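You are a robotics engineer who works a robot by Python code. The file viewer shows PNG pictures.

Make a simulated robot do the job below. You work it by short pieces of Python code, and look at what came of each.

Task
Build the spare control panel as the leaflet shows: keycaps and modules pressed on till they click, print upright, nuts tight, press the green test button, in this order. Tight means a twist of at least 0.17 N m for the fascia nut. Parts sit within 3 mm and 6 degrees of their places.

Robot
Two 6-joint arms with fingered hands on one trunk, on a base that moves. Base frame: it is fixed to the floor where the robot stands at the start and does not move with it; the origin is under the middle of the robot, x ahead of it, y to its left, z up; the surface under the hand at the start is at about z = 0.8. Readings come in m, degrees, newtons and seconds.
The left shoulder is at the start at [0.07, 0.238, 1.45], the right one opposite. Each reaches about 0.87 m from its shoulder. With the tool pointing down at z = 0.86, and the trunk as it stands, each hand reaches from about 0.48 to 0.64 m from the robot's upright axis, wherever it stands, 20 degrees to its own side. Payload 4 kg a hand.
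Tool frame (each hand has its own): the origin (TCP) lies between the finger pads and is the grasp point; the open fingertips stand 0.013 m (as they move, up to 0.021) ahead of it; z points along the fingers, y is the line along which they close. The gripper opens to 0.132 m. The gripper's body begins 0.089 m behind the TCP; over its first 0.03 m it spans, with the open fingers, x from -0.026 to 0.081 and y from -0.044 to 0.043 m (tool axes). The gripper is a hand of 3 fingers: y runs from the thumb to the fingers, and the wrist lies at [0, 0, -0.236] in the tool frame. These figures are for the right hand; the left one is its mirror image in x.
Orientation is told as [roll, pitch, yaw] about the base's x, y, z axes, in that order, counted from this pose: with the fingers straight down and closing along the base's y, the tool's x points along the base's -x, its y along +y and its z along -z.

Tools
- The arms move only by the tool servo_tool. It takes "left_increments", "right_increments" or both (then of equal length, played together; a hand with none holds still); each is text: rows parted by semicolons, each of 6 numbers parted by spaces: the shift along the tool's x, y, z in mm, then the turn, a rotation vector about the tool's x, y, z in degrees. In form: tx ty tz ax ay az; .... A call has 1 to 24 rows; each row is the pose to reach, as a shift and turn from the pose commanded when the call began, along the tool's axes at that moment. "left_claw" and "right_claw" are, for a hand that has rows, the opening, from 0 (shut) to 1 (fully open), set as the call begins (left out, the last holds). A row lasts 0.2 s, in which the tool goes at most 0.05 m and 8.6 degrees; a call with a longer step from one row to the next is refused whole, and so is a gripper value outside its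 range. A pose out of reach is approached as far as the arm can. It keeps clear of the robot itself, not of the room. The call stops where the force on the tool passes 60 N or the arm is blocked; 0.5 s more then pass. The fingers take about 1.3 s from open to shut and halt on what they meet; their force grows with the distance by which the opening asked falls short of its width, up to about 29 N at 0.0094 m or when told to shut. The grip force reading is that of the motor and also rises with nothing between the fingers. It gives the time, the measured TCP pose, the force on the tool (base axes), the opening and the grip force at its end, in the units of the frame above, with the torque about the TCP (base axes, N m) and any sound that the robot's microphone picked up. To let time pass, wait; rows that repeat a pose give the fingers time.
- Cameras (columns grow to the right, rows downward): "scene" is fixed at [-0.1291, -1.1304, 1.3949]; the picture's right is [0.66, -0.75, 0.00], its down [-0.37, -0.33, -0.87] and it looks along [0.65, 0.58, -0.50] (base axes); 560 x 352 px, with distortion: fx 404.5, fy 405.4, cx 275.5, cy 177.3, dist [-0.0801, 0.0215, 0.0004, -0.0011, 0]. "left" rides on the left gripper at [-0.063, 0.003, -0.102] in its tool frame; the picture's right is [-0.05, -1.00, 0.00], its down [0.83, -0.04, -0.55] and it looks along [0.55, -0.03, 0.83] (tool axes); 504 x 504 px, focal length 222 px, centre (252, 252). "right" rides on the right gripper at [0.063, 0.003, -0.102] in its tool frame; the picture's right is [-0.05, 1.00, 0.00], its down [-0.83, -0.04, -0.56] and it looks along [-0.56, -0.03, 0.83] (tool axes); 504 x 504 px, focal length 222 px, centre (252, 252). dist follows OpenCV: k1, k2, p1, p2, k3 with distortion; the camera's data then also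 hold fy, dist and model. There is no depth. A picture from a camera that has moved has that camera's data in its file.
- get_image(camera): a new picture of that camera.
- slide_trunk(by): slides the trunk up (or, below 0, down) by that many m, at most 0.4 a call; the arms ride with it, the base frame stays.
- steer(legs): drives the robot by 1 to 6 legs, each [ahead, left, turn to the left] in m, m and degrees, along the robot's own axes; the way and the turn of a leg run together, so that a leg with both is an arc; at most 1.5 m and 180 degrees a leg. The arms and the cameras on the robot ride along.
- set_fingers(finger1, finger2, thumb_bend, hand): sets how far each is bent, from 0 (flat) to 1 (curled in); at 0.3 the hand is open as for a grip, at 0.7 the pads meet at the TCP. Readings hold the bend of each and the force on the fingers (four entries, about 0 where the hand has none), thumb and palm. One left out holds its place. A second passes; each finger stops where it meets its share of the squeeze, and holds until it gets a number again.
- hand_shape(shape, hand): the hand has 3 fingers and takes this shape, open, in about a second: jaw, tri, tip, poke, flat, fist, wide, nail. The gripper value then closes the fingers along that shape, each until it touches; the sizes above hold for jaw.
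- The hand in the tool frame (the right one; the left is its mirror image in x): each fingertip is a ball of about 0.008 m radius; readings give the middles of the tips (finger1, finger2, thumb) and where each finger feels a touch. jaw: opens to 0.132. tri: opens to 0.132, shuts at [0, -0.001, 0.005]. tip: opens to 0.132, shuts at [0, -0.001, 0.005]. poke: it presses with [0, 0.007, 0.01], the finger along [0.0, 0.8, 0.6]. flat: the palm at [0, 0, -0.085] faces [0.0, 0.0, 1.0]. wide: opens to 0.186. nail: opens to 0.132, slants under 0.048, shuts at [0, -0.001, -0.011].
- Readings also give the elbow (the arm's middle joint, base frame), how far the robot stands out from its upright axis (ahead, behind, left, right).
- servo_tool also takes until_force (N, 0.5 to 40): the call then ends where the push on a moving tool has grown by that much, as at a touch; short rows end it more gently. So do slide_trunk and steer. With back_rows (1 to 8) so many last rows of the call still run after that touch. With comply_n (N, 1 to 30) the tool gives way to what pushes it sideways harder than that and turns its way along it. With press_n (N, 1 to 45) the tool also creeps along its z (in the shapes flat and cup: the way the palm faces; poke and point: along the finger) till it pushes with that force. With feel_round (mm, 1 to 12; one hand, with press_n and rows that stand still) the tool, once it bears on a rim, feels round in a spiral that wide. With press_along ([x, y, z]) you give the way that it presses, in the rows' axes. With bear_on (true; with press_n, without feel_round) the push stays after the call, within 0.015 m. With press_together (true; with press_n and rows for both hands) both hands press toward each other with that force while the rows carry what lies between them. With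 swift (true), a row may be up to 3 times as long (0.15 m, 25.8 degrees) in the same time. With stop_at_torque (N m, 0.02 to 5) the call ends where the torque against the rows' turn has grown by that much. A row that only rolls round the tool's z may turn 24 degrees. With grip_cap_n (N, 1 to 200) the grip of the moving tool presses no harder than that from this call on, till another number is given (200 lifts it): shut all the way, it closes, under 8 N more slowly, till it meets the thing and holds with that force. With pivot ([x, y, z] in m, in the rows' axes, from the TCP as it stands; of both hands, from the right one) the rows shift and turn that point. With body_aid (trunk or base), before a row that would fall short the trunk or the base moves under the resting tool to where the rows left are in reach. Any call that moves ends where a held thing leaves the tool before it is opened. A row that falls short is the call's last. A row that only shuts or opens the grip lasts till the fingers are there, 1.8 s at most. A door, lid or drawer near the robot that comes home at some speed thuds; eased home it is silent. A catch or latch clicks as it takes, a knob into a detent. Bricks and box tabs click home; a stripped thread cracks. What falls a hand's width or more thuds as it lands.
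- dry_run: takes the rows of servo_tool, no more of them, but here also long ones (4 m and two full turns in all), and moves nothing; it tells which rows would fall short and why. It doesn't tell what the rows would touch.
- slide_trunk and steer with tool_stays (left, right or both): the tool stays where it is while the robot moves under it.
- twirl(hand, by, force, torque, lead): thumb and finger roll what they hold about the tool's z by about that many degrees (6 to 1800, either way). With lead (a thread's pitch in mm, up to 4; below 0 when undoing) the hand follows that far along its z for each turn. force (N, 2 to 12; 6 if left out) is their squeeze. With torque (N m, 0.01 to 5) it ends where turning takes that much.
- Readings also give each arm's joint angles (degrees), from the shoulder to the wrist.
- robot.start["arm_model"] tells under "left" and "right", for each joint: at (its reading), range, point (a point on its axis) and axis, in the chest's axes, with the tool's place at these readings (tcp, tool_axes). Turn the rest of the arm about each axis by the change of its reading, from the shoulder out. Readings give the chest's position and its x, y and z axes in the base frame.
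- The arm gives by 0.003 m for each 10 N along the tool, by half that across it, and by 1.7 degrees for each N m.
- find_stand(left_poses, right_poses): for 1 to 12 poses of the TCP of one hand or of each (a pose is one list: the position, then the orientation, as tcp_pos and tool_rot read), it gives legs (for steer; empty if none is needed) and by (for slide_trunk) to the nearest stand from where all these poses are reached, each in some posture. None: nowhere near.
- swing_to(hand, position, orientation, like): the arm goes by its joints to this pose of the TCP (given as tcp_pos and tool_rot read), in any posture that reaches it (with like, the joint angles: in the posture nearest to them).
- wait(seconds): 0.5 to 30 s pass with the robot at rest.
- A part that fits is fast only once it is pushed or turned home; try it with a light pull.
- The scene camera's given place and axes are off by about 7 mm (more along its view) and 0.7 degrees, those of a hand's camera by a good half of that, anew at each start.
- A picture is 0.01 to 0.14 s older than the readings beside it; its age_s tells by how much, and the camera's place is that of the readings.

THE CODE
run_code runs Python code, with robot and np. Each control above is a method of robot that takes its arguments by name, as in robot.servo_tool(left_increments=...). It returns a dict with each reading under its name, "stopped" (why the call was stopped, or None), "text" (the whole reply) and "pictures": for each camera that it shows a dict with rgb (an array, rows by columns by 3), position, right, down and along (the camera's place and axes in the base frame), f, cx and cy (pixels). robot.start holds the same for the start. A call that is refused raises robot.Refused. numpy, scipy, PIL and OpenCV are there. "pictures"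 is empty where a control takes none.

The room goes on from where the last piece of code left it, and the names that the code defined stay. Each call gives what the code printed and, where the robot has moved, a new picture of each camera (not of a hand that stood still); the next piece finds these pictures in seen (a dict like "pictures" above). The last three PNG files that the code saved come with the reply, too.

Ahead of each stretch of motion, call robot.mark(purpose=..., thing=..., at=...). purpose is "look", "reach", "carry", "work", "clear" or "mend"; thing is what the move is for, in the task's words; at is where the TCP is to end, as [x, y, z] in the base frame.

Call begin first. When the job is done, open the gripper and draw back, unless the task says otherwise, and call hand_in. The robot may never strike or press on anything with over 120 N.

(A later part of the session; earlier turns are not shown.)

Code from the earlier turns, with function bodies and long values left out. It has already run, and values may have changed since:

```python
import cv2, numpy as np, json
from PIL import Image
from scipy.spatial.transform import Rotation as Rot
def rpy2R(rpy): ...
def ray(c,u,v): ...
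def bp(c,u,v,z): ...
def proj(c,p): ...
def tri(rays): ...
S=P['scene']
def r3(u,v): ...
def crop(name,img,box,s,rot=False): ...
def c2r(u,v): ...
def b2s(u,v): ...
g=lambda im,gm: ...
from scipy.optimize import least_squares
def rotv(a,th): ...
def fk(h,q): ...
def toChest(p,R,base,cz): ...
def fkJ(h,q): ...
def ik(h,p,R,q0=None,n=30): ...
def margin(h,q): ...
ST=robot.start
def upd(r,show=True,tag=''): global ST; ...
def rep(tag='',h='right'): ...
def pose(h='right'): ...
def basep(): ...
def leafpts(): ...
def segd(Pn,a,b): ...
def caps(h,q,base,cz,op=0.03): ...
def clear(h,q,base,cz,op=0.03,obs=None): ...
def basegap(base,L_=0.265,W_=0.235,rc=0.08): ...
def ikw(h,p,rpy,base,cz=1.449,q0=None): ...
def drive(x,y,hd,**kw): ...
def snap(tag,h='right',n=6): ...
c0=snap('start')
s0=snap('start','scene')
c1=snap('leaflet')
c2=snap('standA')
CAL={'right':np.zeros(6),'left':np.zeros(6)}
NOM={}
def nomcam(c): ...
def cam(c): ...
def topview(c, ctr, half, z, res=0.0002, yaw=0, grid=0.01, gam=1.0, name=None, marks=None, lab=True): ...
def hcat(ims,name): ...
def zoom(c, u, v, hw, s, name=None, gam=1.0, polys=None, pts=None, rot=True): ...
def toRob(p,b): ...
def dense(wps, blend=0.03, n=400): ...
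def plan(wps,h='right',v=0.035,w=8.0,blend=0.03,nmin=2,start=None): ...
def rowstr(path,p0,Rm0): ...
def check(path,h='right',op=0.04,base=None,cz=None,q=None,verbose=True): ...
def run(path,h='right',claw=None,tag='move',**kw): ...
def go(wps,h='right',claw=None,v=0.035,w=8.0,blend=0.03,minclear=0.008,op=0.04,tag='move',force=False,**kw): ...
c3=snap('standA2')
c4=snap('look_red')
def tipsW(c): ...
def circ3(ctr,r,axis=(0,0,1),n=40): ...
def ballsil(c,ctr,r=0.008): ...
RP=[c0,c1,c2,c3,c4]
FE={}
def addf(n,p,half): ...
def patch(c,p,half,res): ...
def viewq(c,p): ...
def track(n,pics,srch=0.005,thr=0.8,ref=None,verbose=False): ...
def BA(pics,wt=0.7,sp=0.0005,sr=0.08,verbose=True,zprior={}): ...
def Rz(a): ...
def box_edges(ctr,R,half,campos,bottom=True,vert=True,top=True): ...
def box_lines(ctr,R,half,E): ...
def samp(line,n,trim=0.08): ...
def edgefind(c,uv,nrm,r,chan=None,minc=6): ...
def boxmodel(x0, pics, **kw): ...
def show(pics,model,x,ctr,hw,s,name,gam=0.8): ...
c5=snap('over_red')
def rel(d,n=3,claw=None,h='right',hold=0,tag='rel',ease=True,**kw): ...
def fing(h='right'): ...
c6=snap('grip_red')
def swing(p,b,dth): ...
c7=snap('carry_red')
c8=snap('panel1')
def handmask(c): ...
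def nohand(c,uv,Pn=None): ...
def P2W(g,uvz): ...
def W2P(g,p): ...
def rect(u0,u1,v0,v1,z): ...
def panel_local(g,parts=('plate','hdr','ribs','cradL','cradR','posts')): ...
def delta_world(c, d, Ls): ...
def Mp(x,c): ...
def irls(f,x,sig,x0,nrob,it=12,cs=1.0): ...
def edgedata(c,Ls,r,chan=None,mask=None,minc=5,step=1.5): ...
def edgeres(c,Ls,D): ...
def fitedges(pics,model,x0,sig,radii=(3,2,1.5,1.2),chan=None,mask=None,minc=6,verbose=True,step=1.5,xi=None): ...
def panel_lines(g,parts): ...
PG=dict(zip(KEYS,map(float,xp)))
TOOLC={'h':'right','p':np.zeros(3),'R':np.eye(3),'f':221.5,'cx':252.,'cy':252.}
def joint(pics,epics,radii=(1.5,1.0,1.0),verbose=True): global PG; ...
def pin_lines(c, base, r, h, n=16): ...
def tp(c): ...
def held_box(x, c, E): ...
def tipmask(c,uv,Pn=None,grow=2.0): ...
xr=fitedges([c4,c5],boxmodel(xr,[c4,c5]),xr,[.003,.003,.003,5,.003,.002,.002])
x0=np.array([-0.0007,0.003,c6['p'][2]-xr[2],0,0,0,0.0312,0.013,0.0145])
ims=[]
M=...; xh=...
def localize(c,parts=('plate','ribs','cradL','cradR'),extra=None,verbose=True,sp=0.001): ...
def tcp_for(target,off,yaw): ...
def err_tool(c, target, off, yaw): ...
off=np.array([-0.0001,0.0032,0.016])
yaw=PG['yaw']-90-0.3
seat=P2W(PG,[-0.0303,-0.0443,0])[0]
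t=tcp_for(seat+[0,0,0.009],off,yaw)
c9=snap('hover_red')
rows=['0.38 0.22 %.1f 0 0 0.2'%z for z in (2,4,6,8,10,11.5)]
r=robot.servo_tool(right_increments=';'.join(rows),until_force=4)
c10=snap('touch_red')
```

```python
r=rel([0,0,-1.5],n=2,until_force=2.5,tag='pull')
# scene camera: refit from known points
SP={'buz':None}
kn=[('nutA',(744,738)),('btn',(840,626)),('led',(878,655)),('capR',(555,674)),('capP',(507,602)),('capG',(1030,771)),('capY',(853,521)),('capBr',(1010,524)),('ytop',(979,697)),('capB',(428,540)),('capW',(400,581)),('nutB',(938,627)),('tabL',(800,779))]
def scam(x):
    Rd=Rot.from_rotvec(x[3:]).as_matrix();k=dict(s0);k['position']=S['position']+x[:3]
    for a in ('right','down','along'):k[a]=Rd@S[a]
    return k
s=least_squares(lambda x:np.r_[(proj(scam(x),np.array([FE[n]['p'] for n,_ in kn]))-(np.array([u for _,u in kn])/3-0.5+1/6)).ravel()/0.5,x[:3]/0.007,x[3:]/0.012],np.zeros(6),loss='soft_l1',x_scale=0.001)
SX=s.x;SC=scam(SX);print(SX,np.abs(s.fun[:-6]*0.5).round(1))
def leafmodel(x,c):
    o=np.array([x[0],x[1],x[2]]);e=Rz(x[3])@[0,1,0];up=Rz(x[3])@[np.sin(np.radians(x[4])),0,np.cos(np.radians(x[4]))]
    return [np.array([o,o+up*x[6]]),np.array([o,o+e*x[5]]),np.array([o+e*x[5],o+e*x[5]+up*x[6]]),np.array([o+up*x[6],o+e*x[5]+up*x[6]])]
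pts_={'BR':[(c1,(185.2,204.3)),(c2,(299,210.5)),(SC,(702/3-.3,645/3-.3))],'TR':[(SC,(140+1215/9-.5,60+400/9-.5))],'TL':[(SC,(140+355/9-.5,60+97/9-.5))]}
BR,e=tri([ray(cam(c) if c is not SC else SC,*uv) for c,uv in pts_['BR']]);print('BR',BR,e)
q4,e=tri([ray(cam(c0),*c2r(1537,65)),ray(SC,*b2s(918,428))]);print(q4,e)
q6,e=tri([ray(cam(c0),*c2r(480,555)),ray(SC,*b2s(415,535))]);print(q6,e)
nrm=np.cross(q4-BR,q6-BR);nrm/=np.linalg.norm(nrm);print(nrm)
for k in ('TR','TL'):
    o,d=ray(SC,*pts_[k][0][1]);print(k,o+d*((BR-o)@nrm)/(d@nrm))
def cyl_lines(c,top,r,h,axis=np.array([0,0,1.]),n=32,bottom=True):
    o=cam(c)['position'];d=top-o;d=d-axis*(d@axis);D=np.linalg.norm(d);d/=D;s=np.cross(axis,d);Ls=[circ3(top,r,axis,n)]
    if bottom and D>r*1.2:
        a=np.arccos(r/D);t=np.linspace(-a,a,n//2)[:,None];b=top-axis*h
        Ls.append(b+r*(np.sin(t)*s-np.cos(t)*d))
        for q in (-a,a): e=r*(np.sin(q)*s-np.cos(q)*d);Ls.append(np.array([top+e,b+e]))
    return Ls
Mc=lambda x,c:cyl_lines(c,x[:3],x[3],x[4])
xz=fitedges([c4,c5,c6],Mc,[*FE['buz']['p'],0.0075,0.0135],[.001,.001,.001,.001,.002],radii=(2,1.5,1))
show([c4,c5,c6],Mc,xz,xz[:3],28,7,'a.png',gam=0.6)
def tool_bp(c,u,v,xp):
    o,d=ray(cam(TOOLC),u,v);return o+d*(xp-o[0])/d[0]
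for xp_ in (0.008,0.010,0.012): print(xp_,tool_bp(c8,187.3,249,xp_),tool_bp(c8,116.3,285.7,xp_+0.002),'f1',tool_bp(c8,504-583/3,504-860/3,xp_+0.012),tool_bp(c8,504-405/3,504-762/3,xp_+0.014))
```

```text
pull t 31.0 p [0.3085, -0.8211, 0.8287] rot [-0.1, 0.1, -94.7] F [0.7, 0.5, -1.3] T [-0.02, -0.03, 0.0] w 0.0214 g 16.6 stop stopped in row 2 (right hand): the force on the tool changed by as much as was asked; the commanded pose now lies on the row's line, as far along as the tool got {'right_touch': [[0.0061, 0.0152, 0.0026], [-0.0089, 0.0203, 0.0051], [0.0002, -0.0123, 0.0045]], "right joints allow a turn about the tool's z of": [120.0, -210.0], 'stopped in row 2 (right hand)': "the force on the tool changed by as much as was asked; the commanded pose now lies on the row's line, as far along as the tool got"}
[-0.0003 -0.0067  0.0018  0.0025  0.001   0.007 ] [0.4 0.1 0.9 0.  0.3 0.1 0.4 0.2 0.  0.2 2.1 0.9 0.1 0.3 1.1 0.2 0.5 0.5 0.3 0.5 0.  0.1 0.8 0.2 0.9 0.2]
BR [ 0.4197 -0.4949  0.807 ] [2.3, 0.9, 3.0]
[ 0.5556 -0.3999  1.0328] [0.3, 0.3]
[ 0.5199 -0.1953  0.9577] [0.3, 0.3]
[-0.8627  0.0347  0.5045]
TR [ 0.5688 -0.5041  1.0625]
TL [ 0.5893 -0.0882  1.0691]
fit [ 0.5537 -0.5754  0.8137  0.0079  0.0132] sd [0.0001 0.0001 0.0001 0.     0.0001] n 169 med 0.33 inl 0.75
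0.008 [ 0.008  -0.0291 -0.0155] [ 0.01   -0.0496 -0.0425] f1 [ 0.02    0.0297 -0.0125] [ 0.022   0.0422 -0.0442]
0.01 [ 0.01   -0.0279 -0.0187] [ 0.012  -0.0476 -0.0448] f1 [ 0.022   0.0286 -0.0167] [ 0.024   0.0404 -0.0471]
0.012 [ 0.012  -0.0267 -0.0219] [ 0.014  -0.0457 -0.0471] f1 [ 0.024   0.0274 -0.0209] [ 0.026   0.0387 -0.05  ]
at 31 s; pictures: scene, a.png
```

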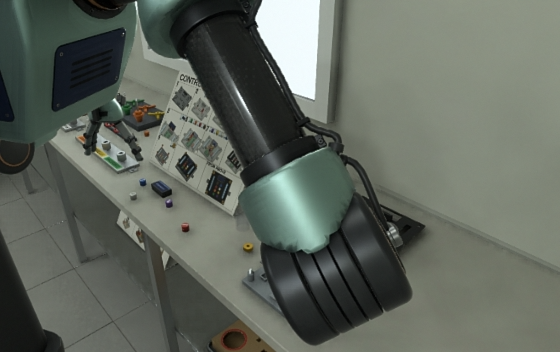

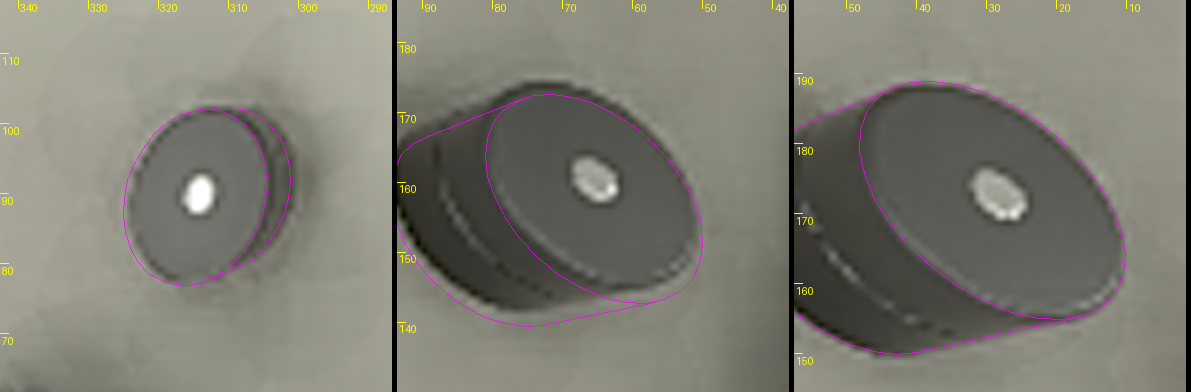

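```python
LF=np.array([[0.447,-0.080,0.803],[0.421,-0.497,0.803],[0.569,-0.506,1.066],[0.594,-0.088,1.066]]);OBS=leafpts()
def leave(wps,claw,h='right',hold=1,v=0.035,blend=0.03,op=0.04,minclear=0.008,**kw):
    path=plan(wps,h,v,8.0,blend);e,c,_=check(path,h,op)
    if e>8 or c<minclear: raise RuntimeError('path check failed')
    s=np.r_[ST[h+'_tcp_pos'],ST[h+'_tool_rot']].astype(float);s[5]+=360*np.round((path[0][5]-s[5])/360)
    return run(np.vstack([s]*hold+[path]),h,claw,**kw)
robot.mark(purpose='clear',thing='red module',at=[0.309,-0.821,0.87])
r=rel([0,0,0],n=1,claw=0.29,grip_cap_n=200,tag='open');fing()
robot.mark(purpose='reach',thing='buzzer',at=[0.552,-0.575,0.817])
p,_=pose()
r=go([[p[0],p[1],0.878,0,0,-94],[0.54,-0.60,0.878,0,0,-10],[0.552,-0.578,0.845,0,0,-4]],claw=0.24);fing()
c11=snap('over_buz');s3=snap('s','scene')
crop('b.png',g(s3['rgb'],0.7),(235,235,375,345),6)
```

```text
open t 32.5 p [0.3078, -0.822, 0.8286] rot [-0.2, 0.1, -94.7] F [0.7, 0.1, 0.5] T [-0.02, -0.03, -0.01] w 0.0401 g 0.2 stop None {'left_mean force': [-0.1, -0.15, 0.03], 'right_mean force': [0.25, 1.17, -0.49], "right joints allow a turn about the tool's z of": [120.0, -210.0]}
tips [[0.012, 0.0292, 0.0049], [-0.0122, 0.0275, 0.0053], [0.0005, -0.0283, 0.0043]] bend [0.57, 0.58, 0.58] ff [0.0, 0.0, 0.0, 0.0, 0.0, 0.0]
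rows 14 ik err 0.0 [] joint margin 15 clear (0.024, 'wrist', 13) q end [ 27.   2.  60.   2. -87. -61.]
move t 35.8 p [0.553, -0.5792, 0.847] rot [0.1, 0.0, -4.1] F [0.4, -0.5, 0.0] T [-0.03, 0.0, 0.0] w 0.032 g 0.0 stop None {"right joints allow a turn about the tool's z of": [230.0, -110.0]}
tips [[0.0124, 0.0243, 0.0049], [-0.0116, 0.0247, 0.0049], [0.0002, -0.0248, 0.0038]] bend [0.61, 0.6, 0.6] ff [0.0, 0.0, 0.1, 0.1, 0.0, 0.0]
at 36 s; pictures: scene, right, b.png
```

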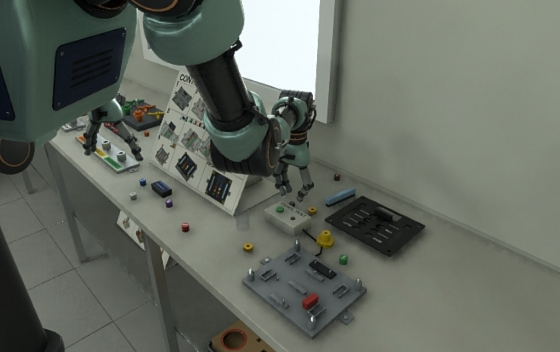

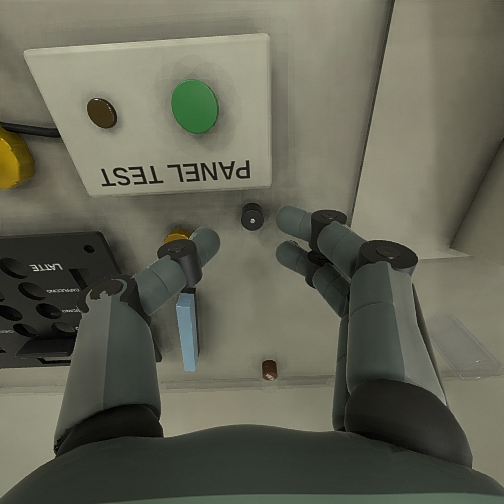

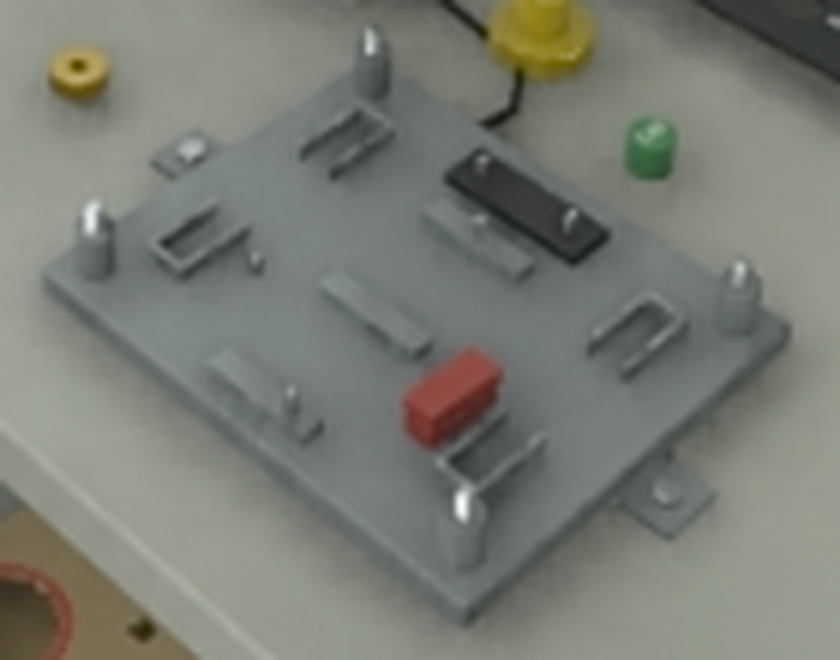

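```python
def locfeat(c,names=None,srch=0.003,thr=0.8,verbose=True):
    res=0.0002;O=[];c['dp']=np.zeros(6);ref={k['tag']:k for k in RP}
    for n,f in FE.items():
        if (names and n not in names) or len(f['obs'])<2 or viewq(c,f['p'])<=0 or f.get('gone'): continue
        p=f['p'];rc=max((ref[t] for t in f['obs'] if t in ref and t!=c['tag']),key=lambda k:viewq(k,p))
        p_=bp(cam(rc),*f['obs'][rc['tag']],p[2])
        T=cv2.GaussianBlur(patch(rc,p_,f['half'],res),(0,0),2.0);I=cv2.GaussianBlur(patch(c,p,f['half']+srch,res),(0,0),2.0)
        M_=cv2.matchTemplate(I,T,cv2.TM_CCOEFF_NORMED);a,b=np.unravel_index(M_.argmax(),M_.shape)
        if M_.max()<thr or min(a,b)==0 or a==M_.shape[0]-1 or b==M_.shape[1]-1: continue
        da=0.5*(M_[a-1,b]-M_[a+1,b])/(M_[a-1,b]-2*M_[a,b]+M_[a+1,b]);db=0.5*(M_[a,b-1]-M_[a,b+1])/(M_[a,b-1]-2*M_[a,b]+M_[a,b+1]);o=(M_.shape[0]-1)/2
        O.append((n,p,proj(cam(c),p+np.array([-(a+da-o)*res,-(b+db-o)*res,0]))[0]))
    if not O: print('no features');return
    def f(x): c['dp']=x;return (proj(cam(c),np.array([o[1] for o in O]))-np.array([o[2] for o in O])).ravel()/0.6
    x,r_,sd=irls(f,np.zeros(6),np.array([0.0006]*3+[0.0015]*3),np.zeros(6),10**6);c['dp']=x
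    if verbose: print('locfeat',[o[0] for o in O],(x[:3]*1000).round(2),np.degrees(x[3:]).round(2),(r_*0.6).round(1))
    return O
O=locfeat(c11)
xz=fitedges([c4,c5,c11],Mc,[*FE['buz']['p'],0.0075,0.0135],[.001,.001,.001,.001,.002],radii=(2,1.5,1))
xz1=fitedges([c11],Mc,xz,[.001,.001,.0001,.001,.002],radii=(2,1.5,1))
p,Rm=tp(c11);print('in tool',Rm.T@(xz1[:3]-p))
show([c4,c5,c11],Mc,xz,xz[:3],25,7,'a.png',gam=0.6)
print('box edge',bp(cam(c11),270,186,0.8315),bp(cam(c11),90,195,0.8315))
```

```text
locfeat ['buz', 'btn', 'led', 'PAN', 'TEST', 'capBr'] [ 0.44  0.93 -0.36] [ 0.01 -0.01 -0.01] [ 0.2  0.  -3.2 -7.2  2.4  1.   0.2 -0.4  0.3  0.  -0.3  0.1]
fit [ 0.5546 -0.5759  0.8148  0.0078  0.0133] sd [0.     0.     0.0001 0.     0.0002] n 166 med 0.21 inl 0.89
fit [ 0.5547 -0.5759  0.8148  0.0078  0.0133] sd [0.0001 0.0001 0.0001 0.0001 0.0004] n 54 med 0.14 inl 0.94
in tool [-0.0011  0.0024  0.0318]
box edge [ 0.5276 -0.5627  0.8315] [ 0.5197 -0.6628  0.8315]
at 36 s; pictures: a.png
```

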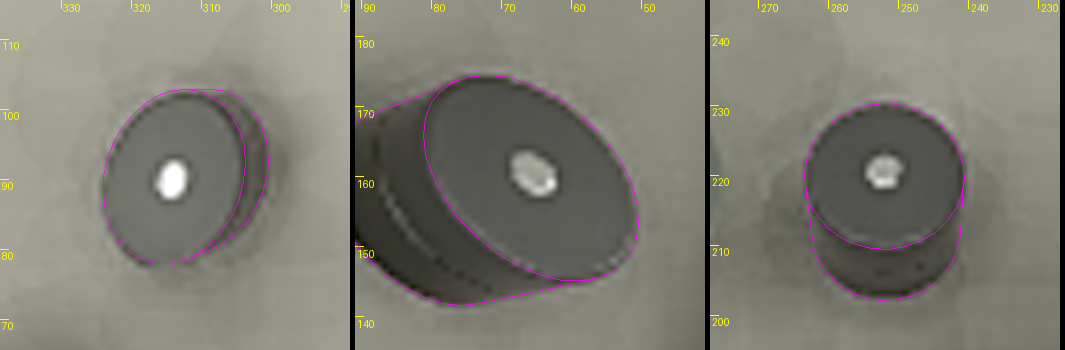

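```python
r=rel([-1.1,-0.6,30.0],n=4,until_force=4)
r=rel([0,0,0],n=1,claw=0.035,tag='close');fing()
c12=snap('grip_buz');locfeat(c12,['buz_','led','PAN','TEST','capBr'])
xg=fitedges([c12],Mc,xz1,[.002,.002,.0001,.0002,.0003],radii=(3,2,1.5,1),mask=tipmask,step=1)
p,Rm=tp(c12);print('in tool',Rm.T@(xg[:3]-p))
zoom(c12,252,237,(50,35),10,'a.png',polys=Mc(xg,c12),gam=0.6)
```

```text
rel t 37.4 p [0.5552, -0.5767, 0.8167] rot [0.3, -0.1, -4.2] F [0.6, -0.2, 0.7] T [-0.01, 0.0, 0.03] w 0.032 g 0.1 stop None {"right joints allow a turn about the tool's z of": [230.0, -110.0]}
close t 38.7 p [0.5554, -0.5768, 0.8169] rot [0.3, -0.1, -4.2] F [0.5, -1.4, -0.6] T [0.07, -0.01, 0.01] w 0.0088 g 14.3 stop None {'left_mean force': [0.09, -0.26, -0.07], 'right_mean force': [0.09, -0.03, -0.03], 'right_touch': [[0.0077, 0.0072, 0.0043], [-0.0076, 0.0071, 0.0053], [0.0005, -0.0041, 0.0032]], "right joints allow a turn about the tool's z of": [230.0, -110.0]}
tips [[0.0124, 0.0099, 0.0038], [-0.0119, 0.0089, 0.0047], [0.0008, -0.0099, 0.0024]] bend [0.69, 0.7, 0.68] ff [8.0, 7.7, 0.0, 0.0, 13.3, 0.0]
locfeat ['led', 'PAN', 'TEST', 'capBr'] [ 0.21 -0.35 -0.42] [0.   0.01 0.01] [ 0.2  1.3 -2.9 -0.4 -2.9  0.1 -1.8 -0.2]
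fit [ 0.556  -0.5746  0.8148  0.0075  0.0134] sd [0.0002 0.0001 0.0001 0.0001 0.0003] n 12 med 0.16 inl 0.92
in tool [-0.0002  0.0026  0.0017]
at 39 s; pictures: scene, right, a.png
```

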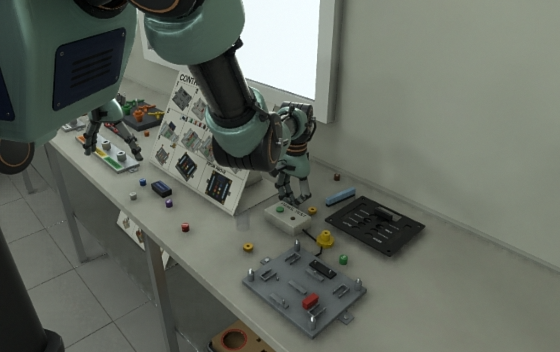

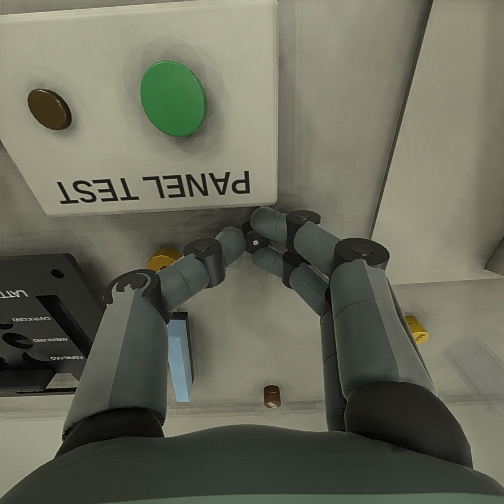

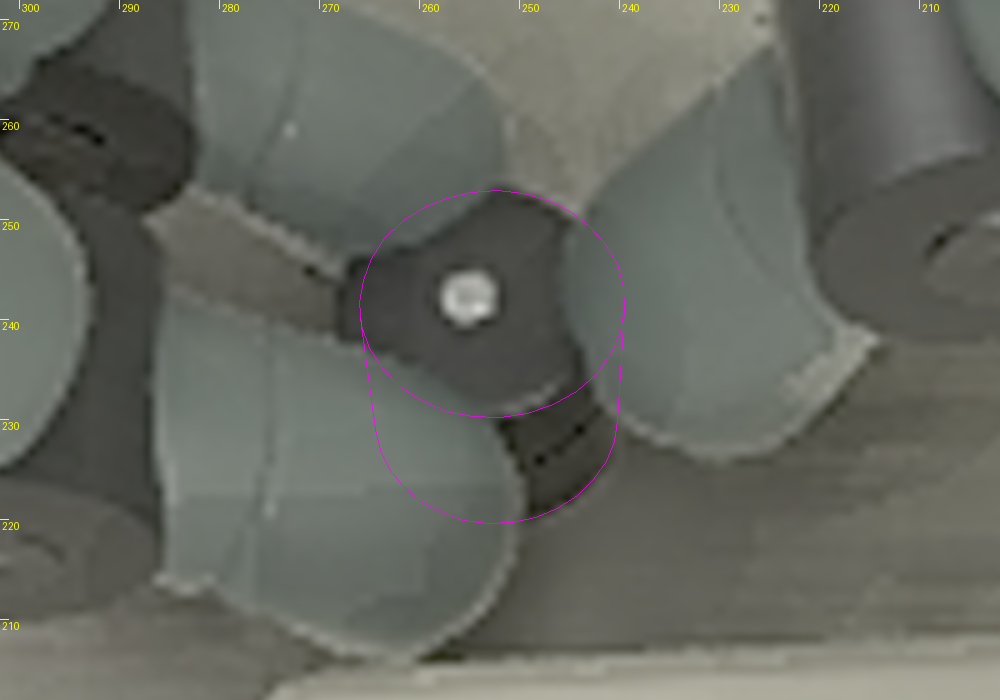

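```python
def tool_bpz(u,v,z):
    o,d=ray(cam(TOOLC),u,v);return o+d*(z-o[2])/d[2]
dot=tool_bpz(255,242.2,0.0011);print(dot)
off=np.array([dot[0],dot[1],0.0147]);yaw=PG['yaw'];seat=P2W(PG,[-0.0302,0.0442,0])[0]
t=tcp_for(seat+[0,0,0.010],off,yaw);print(t)
robot.mark(purpose='carry',thing='buzzer',at=[round(float(x),3) for x in tcp_for(seat,off,yaw)])
p,_=pose()
r=go([[p[0]+0.002,p[1]-0.002,0.874,0,0,-4],[t[0]+0.01,t[1]+0.008,0.874,0,0,yaw],[*t,0,0,yaw]],blend=0.022);fing()
c13=snap('hover_buz');c13['held']=[(235,215),(270,215),(270,258),(235,258)];localize(c13,('plate','ribs','cradL'));print(err_tool(c13,seat,off,yaw).round(2))
zoom(c13,252,237,(50,35),10,'a.png',gam=0.6)
zoom(c13,235,200,(170,150),4,'b.png',polys=panel_lines(PG,c13['parts'])+[circ3(seat+[0,0,0.006],0.0025)])
```

```text
[-0.0001  0.0038  0.0011]
[ 0.3187 -0.7373  0.838 ]
rows 12 ik err 0.0 [] joint margin 14 clear (0.022, 'wrist', 0) q end [-26.  16. 116.  14. -89. -53.]
move t 41.6 p [0.317, -0.7385, 0.8356] rot [-0.4, 0.0, -4.3] F [0.6, 0.0, -0.7] T [-0.01, 0.02, -0.02] w 0.007 g 7.3 stop None {'right_touch': [[0.0059, 0.007, 0.0048], [-0.0069, 0.0062, 0.0054], [-0.0001, -0.0049, 0.0039]], "right joints allow a turn about the tool's z of": [220.0, -110.0]}
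tips [[0.0117, 0.0101, 0.0048], [-0.0124, 0.0086, 0.0051], [0.0005, -0.0112, 0.0028]] bend [0.69, 0.7, 0.68] ff [4.0, 3.8, 0.1, 0.0, 4.5, 0.1]
loc dp [ 0.25 -0.1   1.63] [ 0.07  0.09 -0.09] n 387 med 0.26
[-1.35  1.5   9.2  -0.34 -0.1  -0.1 ]
at 42 s; pictures: scene, right, a.png, b.png
```

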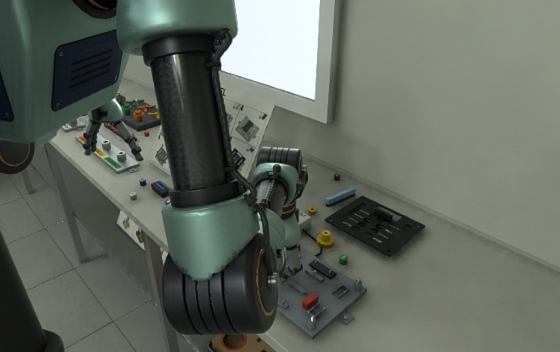

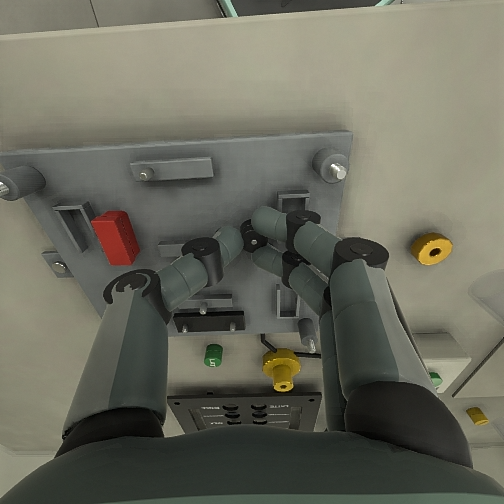

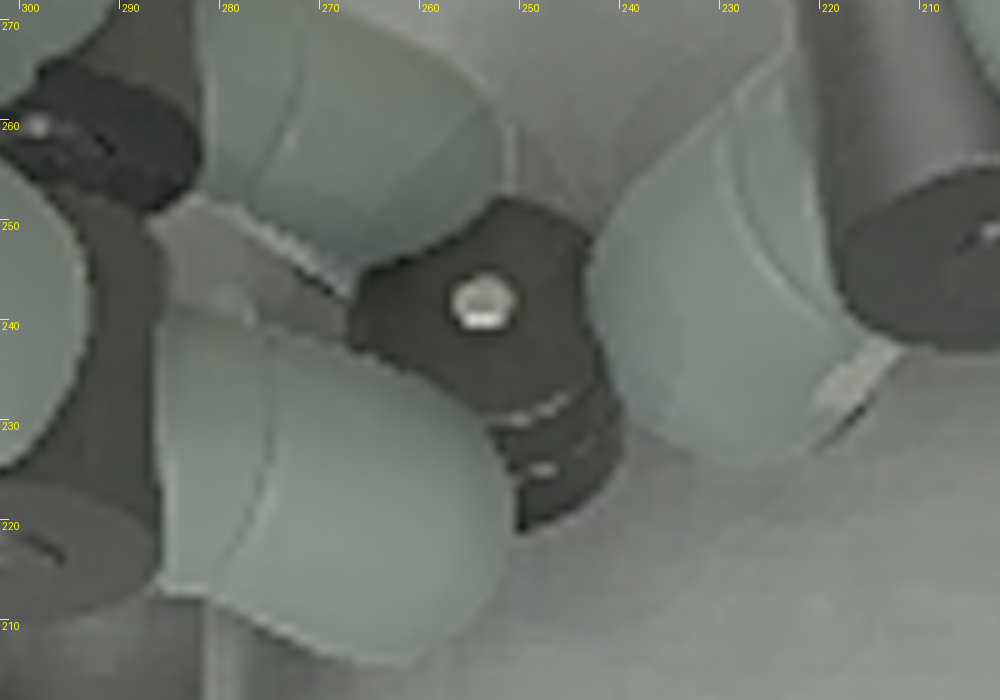

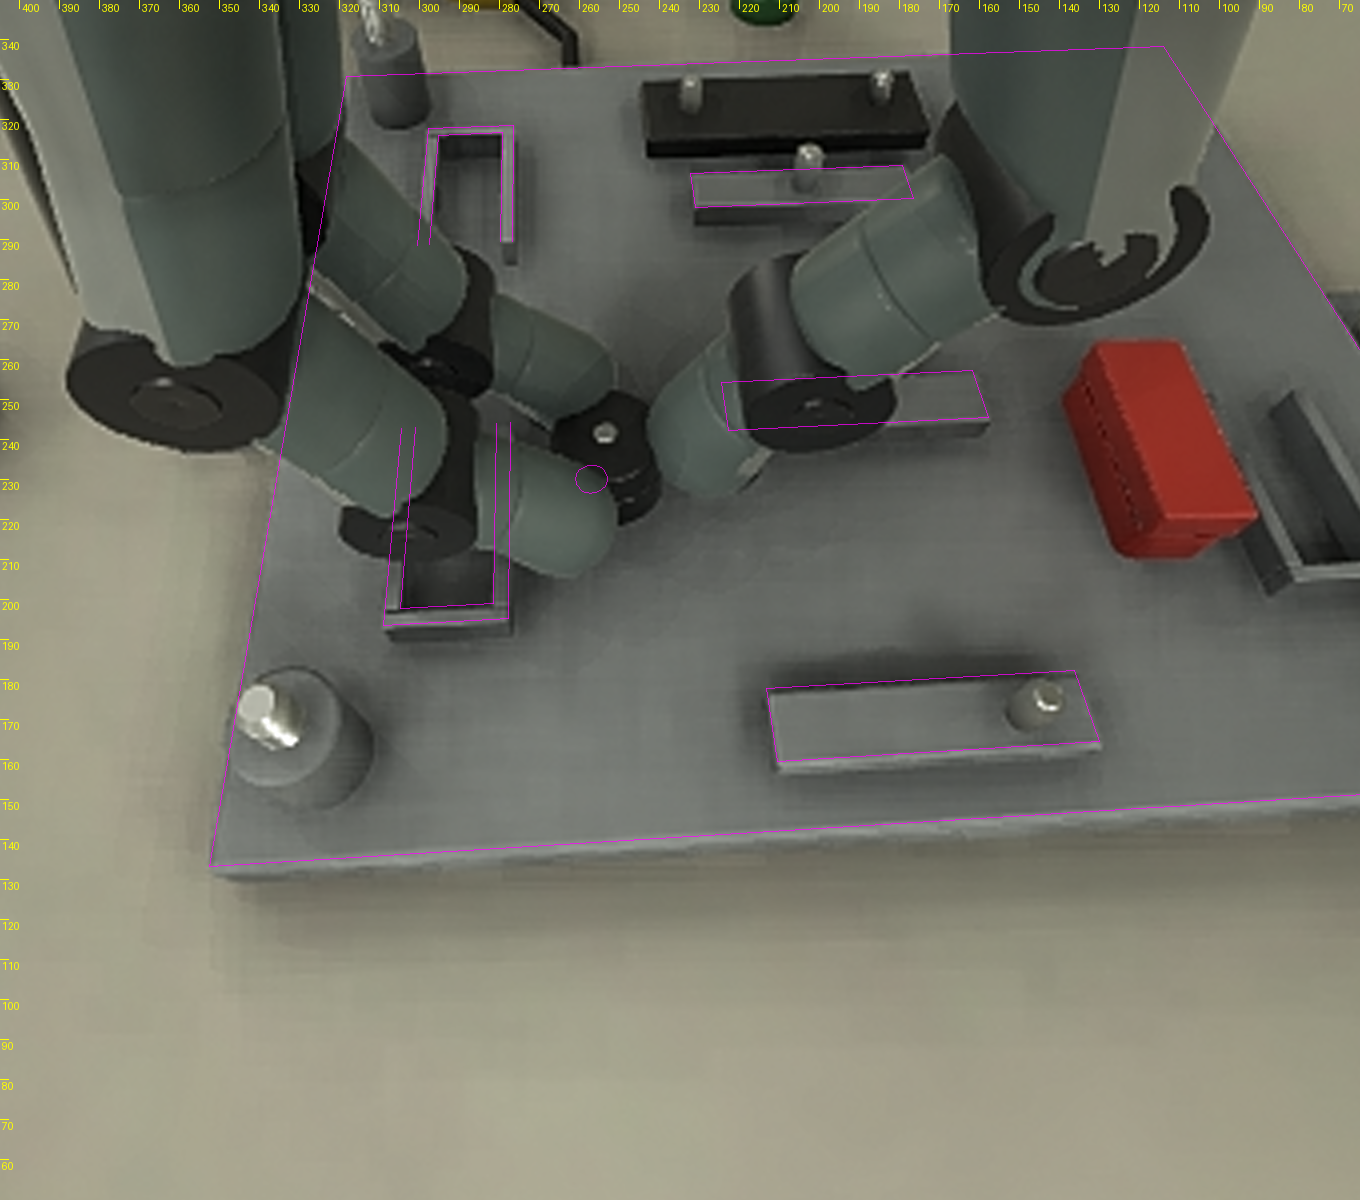

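```python
def edgefind(c,uv,nrm,r,chan=None,minc=6):
    s=np.arange(-r-1,r+1.01,0.25);Pp=uv[:,None,:]+nrm[:,None,:]*s[None,:,None]
    tg=np.stack([-nrm[:,1],nrm[:,0]],1)
    if chan is None:
        if 'E' not in c:
            f=c['rgbf'];c['E']=np.stack([f.mean(2)*1.5,2.5*(f[...,2]-f[...,0]),2.0*(f[...,1]-f[...,0])],-1)
        img=c['E']
    else:
        img=chan(c['rgbf']);img=img[...,None] if img.ndim==2 else img
    prof=0
    for o in (-0.7,0,0.7):
        Q=Pp+o*tg[:,None,:]
        prof=prof+np.stack([cv2.remap(np.ascontiguousarray(img[...,k],dtype=np.float32),Q[...,0].astype(np.float32),Q[...,1].astype(np.float32),cv2.INTER_LINEAR) for k in range(img.shape[2])],-1)/3
    g=np.linalg.norm(prof[:,4:]-prof[:,:-4],axis=2);ss=s[2:-2];gw=g*np.exp(-0.5*(ss/(r*1.0))**2)
    k=np.clip(gw.argmax(1),2,len(ss)-3);ii=np.arange(len(k))
    win=np.clip(k[:,None]+np.arange(-4,5)[None,:],0,len(ss)-1);gg=g[ii[:,None],win];w=np.maximum(gg-0.5*gg.max(1,keepdims=True),0)+1e-9
    return (w*ss[win]).sum(1)/w.sum(1),g[ii,k]>minc
def sil(u0,u1,v0,v1,z0,z1,cl,nearbottom=True):
    # outline of an upright box seen from cl (panel frame)
    Ls=[]
    for near,a,b in ((cl[1]<v0,(u0,v0),(u1,v0)),(cl[0]>u1,(u1,v0),(u1,v1)),(cl[1]>v1,(u1,v1),(u0,v1)),(cl[0]<u0,(u0,v1),(u0,v0))):
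        if near and not nearbottom: continue
        z=z0 if near else z1;Ls.append(np.array([[*a,z],[*b,z]]))
    return Ls
PG.update(th=0.009,hhu=0.0105,hhv=0.0305,zh=0.005,uh=0.0588,mu=-0.0303,mv=-0.0443,mhu=0.0157,mhv=0.0066,mz=0.0147)
for k in ('pu','pv','pr','zpo'): PG.pop(k,None)
KEYS=list(PG)
def panel_local(g,parts,cl):
    Ls=[]
    if 'plate' in parts: Ls+=sil(-g['hu'],g['hu'],-g['hv'],g['hv'],-g['th'],0,cl)
    if 'hdr' in parts: Ls+=sil(g['uh']-g['hhu'],g['uh']+g['hhu'],-g['hhv'],g['hhv'],0,g['zh'],cl)
    if 'ribs' in parts:
        for k in ('r1','r2','r3'): Ls+=sil(g[k]-g['rhu'],g[k]+g['rhu'],-g['rhv'],g['rhv'],0,g['zr'],cl,False)
    if 'red' in parts: Ls+=sil(g['mu']-g['mhu'],g['mu']+g['mhu'],g['mv']-g['mhv'],g['mv']+g['mhv'],0,g['mz'],cl)
    for sv in (-1,1):
        if ('cradL' if sv>0 else 'cradR') not in parts: continue
        for su in (-1,1):
            for w in (0,g['cw']):
                a=g['ci']+w;e=su*(g['c1']+w);z=g['zc'];v=sv*g['cv']
                Ls+=[np.array([[su*g['c0'],v-a,z],[e,v-a,z]]),np.array([[su*g['c0'],v+a,z],[e,v+a,z]]),np.array([[e,v-a,z],[e,v+a,z]])]
    return Ls
class Parts(tuple): pass
def mkparts(c,parts):
    q=Parts(parts);q.cl=W2P(PG,c['p']+c['R']@(NOM['right'][0]+CAL['right'][:3]))[0];return q
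def panel_lines(g,parts):
    T=np.array([g['cx'],g['cy'],g['zp']]);Rg=Rz(g['yaw']);cl=parts.cl
    if not hasattr(parts,'ref'): parts.ref=dict(PG)
    # visibility is decided with the reference geometry
    Lr=panel_local(parts.ref,parts,cl);Ls=panel_local(g,parts,cl)
    if len(Lr)!=len(Ls): Ls=Lr
    return [T+l@Rg.T for l in Ls]
def localize(c,parts=('plate','hdr','ribs','cradL','cradR'),extra=None,verbose=True,sp=0.0008):
    c['parts']=mkparts(c,parts);Ls=panel_lines(PG,c['parts'])+(extra or []);c['dp']=np.zeros(6)
    def M(x,cc): cc['dp']=x;return Ls
    x=fitedges([c],M,np.zeros(6),[sp]*3+[0.0012]*3,radii=(3,2.5,2,1.5,1.2),mask=nohand,minc=5,verbose=False,step=2);c['dp']=x
    D=edgedata(c,Ls,1.2,None,nohand,5,2);e=edgeres(c,Ls,D)
    if verbose: print('loc dp',(x[:3]*1000).round(2),np.degrees(x[3:]).round(2),'n',len(e),'med',np.median(np.abs(e)).round(2))
    return tp(c)
ALL=('plate','hdr','ribs','cradL','cradR')
EP=[c2,c3,c7,c8,c9,c10,c13];RP+=[c9,c10,c13]
for c in EP: c['parts']=mkparts(c,ALL+(('red',) if c is c13 else ()))
c13['dp']=np.zeros(6)
joint(RP,EP,radii=(2.5,2,1.5,1.2))
zoom(c13,220,235,(150,115),4.5,'b.png',polys=panel_lines(PG,c13['parts']))
zoom(c9,280,130,(200,130),3.5,'a.png',polys=panel_lines(PG,c9['parts']))
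```

```text
cal [ 1.68  1.55 -4.04] [0.21 0.2  0.33] [-0.51  0.07  0.34] [0.05 0.05 0.06] tips [-0.1 -1.   0.3  0.2 -0.5  0.6 -0.1  1.1  0.  -1.4]
{'cx': 345.48, 'cy': -779.86, 'yaw': -4.34, 'zp': 813.19, 'hu': 80.92, 'hv': 95.79, 'uh': 58.43, 'hhu': 9.6, 'hhv': 29.78, 'zh': 5.5, 'r1': 33.1, 'r2': -17.81, 'r3': -68.68, 'rhu': 4.69, 'rhv': 21.59, 'zr': 5.82, 'cv': 65.83, 'ci': 6.6, 'cw': 2.26, 'c0': 20.0, 'c1': 50.38, 'zc': 7.03, 'th': 3.05, 'mu': -29.91, 'mv': -44.06, 'mhu': 15.31, 'mhv': 6.73, 'mz': 14.65}
  start [ 0.3  -0.24  0.12] [-0.03 -0.02  0.05]
  leaflet [-0.45  0.58 -0.25] [0.07 0.05 0.04]
  standA [0.11 0.54 0.21] [ 0.03 -0.02  0.03]
  standA2 [-0.24 -0.53 -0.45] [-0.01 -0.02 -0.09]
  look_red [0.08 0.36 0.15] [ 0.02 -0.01 -0.01]
  over_red [-0.3   0.11 -0.18] [ 0.    0.02 -0.01]
  carry_red [ 0.03 -0.02  0.08] [-0.03  0.   -0.05]
  panel1 [-0.22 -0.22 -0.16] [ 0.01  0.03 -0.03]
  hover_red [-0.33 -0.11 -0.74] [-0.03 -0.05  0.01]
  touch_red [ 0.47 -0.23  0.64] [ 0.06 -0.12 -0.08]
  hover_buz [ 0.6  -0.24  0.6 ] [-0.09  0.01  0.03]
{'nutA': [0.3545, -0.6167, 0.8137], 'nutB': [0.57, -0.6344, 0.813], 'buz': [0.552, -0.5748, 0.8153], 'btn': [0.4894, -0.5947, 0.8373], 'led': [0.4857, -0.6365, 0.8305], 'PAN': [0.5113, -0.5831, 0.8318], 'TEST': [0.5093, -0.6367, 0.8311], 'capR': [0.3058, -0.4476, 0.8169], 'capP': [0.3428, -0.3312, 0.8172], 'capG': [0.4609, -0.7935, 0.8178], 'capW': [0.2976, -0.229, 0.8176], 'capB': [0.3571, -0.1791, 0.8176], 'disp': [0.372, -0.2541, 0.8198], 'tabL': [0.3531, -0.6712, 0.8076], 'ytop': [0.4919, -0.7314, 0.8318], 'capY': [0.6581, -0.4601, 0.8161], 'capBr': [0.7497, -0.5787, 0.817]}
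at 42 s; pictures: b.png, a.png
```

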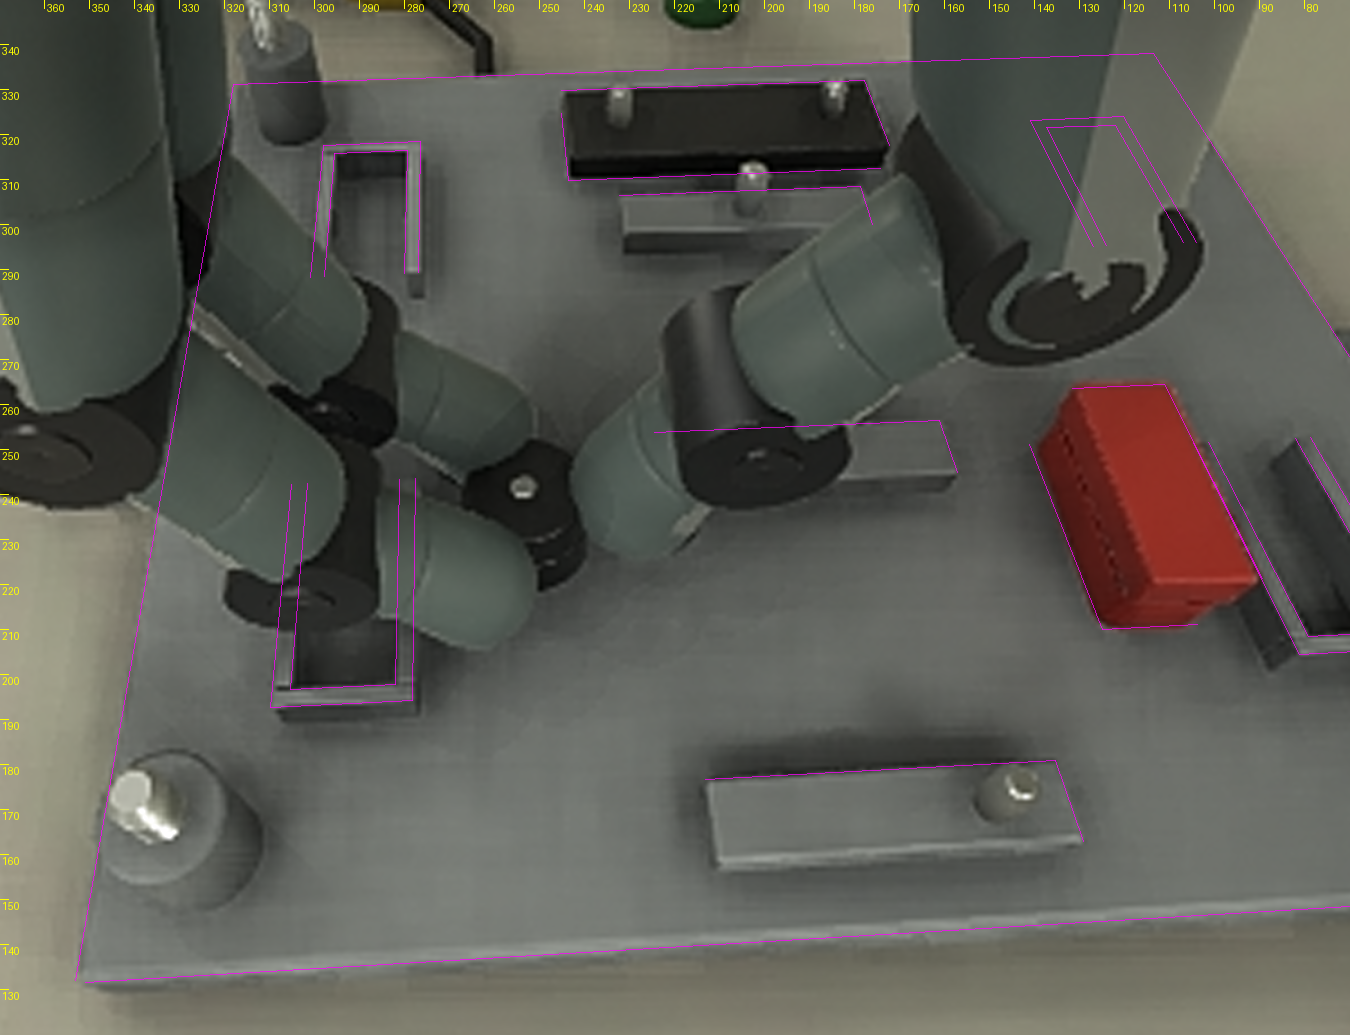

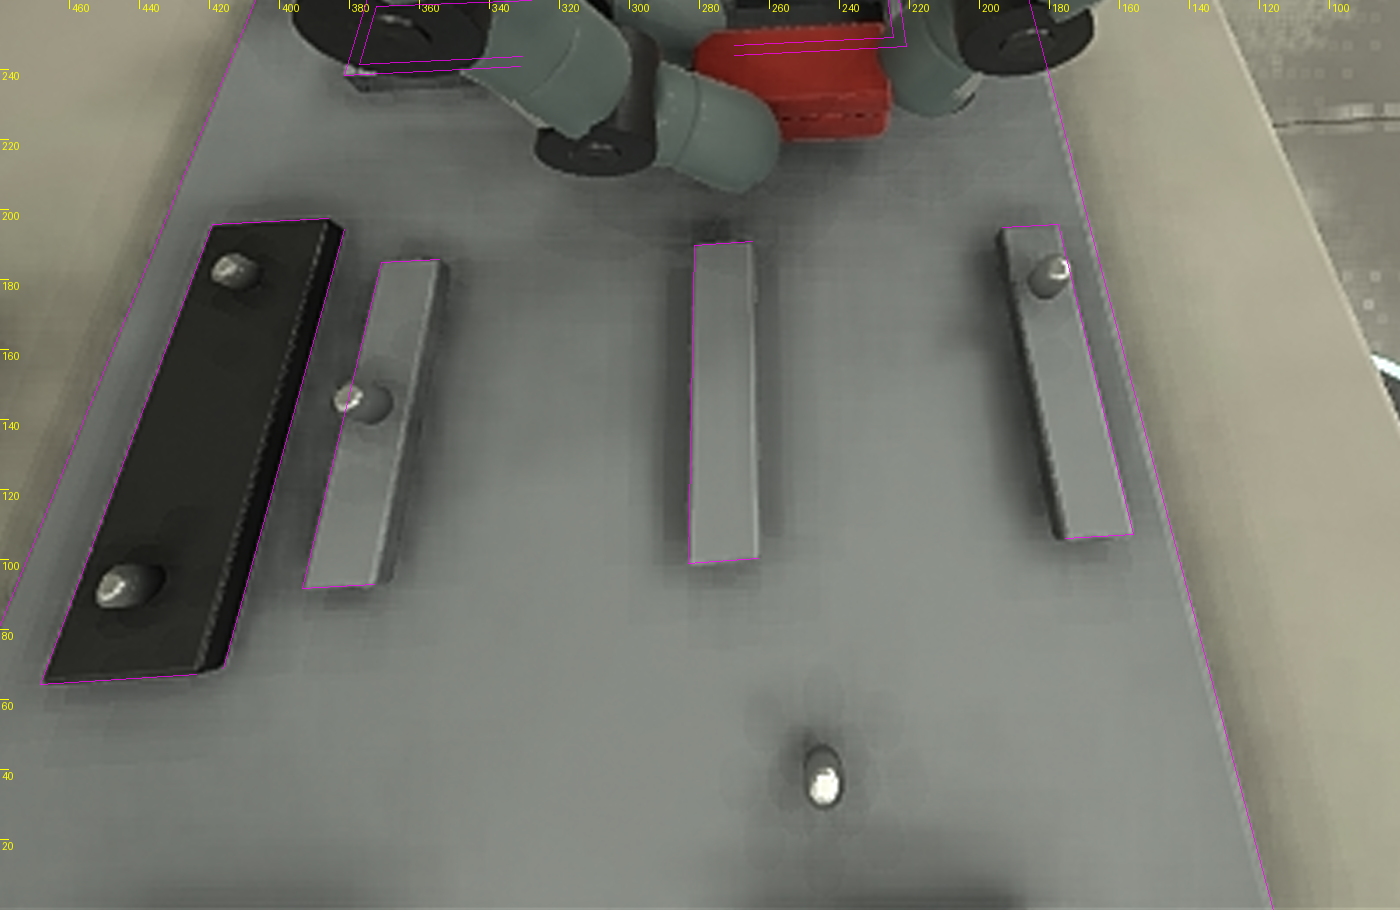

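```python
def pin_lines(c,base,r,h,n=14,rt=0.6):
    o=cam(c)['position'];d=(base-o)[:2];d/=np.linalg.norm(d);s=np.array([-d[1],d[0],0]);d3=np.r_[d,0];t=np.linspace(-np.pi/2,np.pi/2,n)[:,None]
    top=base+[0,0,h];sh=base+[0,0,h-0.0025];t2=t*0.7
    return [base+r*(np.sin(t)*s-np.cos(t)*d3),top+r*rt*(np.sin(t2)*s+np.cos(t2)*d3)]+[np.array([base+q*r*s,sh+q*r*s]) for q in (-1,1)]
PINS={'buz':[-0.0300,0.0442,0,0.0025,0.006],'pcbA':[0.0331,0,PG['zr'],0.0025,0.009],'pcbB':[-0.0687,-0.012,PG['zr'],0.0025,0.009],'dL':[0.0585,0.021,PG['zh'],0.002,0.007],'dR':[0.0585,-0.021,PG['zh'],0.002,0.007]}
rowsI=[]
for k,v in PINS.items():
    pics=[c2,c3,c7,c8,c9,c10] if k=='buz' else [c7,c8,c9,c10,c13] if k!='pcbB' else [c8,c9,c10,c13]
    Mq=lambda x,c:pin_lines(c,P2W(PG,[x[0],x[1],v[2]])[0],x[2],x[3])
    x=fitedges(pics,Mq,[v[0],v[1],v[3],v[4]],[.001,.001,.0005,.002],radii=(1.5,1.2,1),step=1,chan=lambda f:f.mean(2).clip(0,130)*1.5,verbose=False);print(k,(x*1000).round(2))
    PINS[k]=[x[0],x[1],v[2],x[2],x[3]]
    rowsI.append(show(pics,Mq,x,P2W(PG,[x[0],x[1],v[2]+0.003])[0],11,8,'t.png'))
o=Image.new('RGB',(max(i.width for i in rowsI),sum(i.height for i in rowsI)));y=0
for i in rowsI:o.paste(i,(0,y));y+=i.height
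o.save('a.png')
def held_cyl(x,c,r,h):
    p,Rm=tp(c);ax=-(Rm@Rot.from_rotvec([x[3],x[4],0],degrees=True).as_matrix())[:,2];top=p+Rm@x[:3]
    return cyl_lines(c,top,r,h,ax,n=60)+[circ3(top+ax*0.0005,0.0015,ax,20)]
Mh=lambda x,c:held_cyl(x,c,0.0077,0.0133)
tm=lambda c,uv,Pn:tipmask(c,uv,grow=0.5)
xg=fitedges([c13],Mh,[0.0002,0.003,0.0019,0,0],[.001,.001,.0005,3,3],radii=(2,1.5,1),mask=tm,step=1)
zoom(c13,252,237,(25,22),14,'b.png',gam=0.6,polys=Mh(xg,c13))
bot=xg[:3]+Rot.from_rotvec([xg[3],xg[4],0],degrees=True).apply([0,0,0.013]);print(bot)
```

```text
buz [-29.61  43.88   2.47   7.54]
pcbA [33.59 -0.2   2.52  8.87]
pcbB [-68.59 -12.18   2.43   9.94]
dL [58.75 19.94  2.13  7.06]
dR [ 59.15 -20.59   2.18   6.27]
fit [0.0004 0.0031 0.0014 3.4688 0.8524] sd [0.0002 0.0001 0.0004 0.6498 0.6458] n 58 med 0.14 inl 0.97
[0.0006 0.0023 0.0144]
at 42 s; pictures: t.png, a.png, b.png
```

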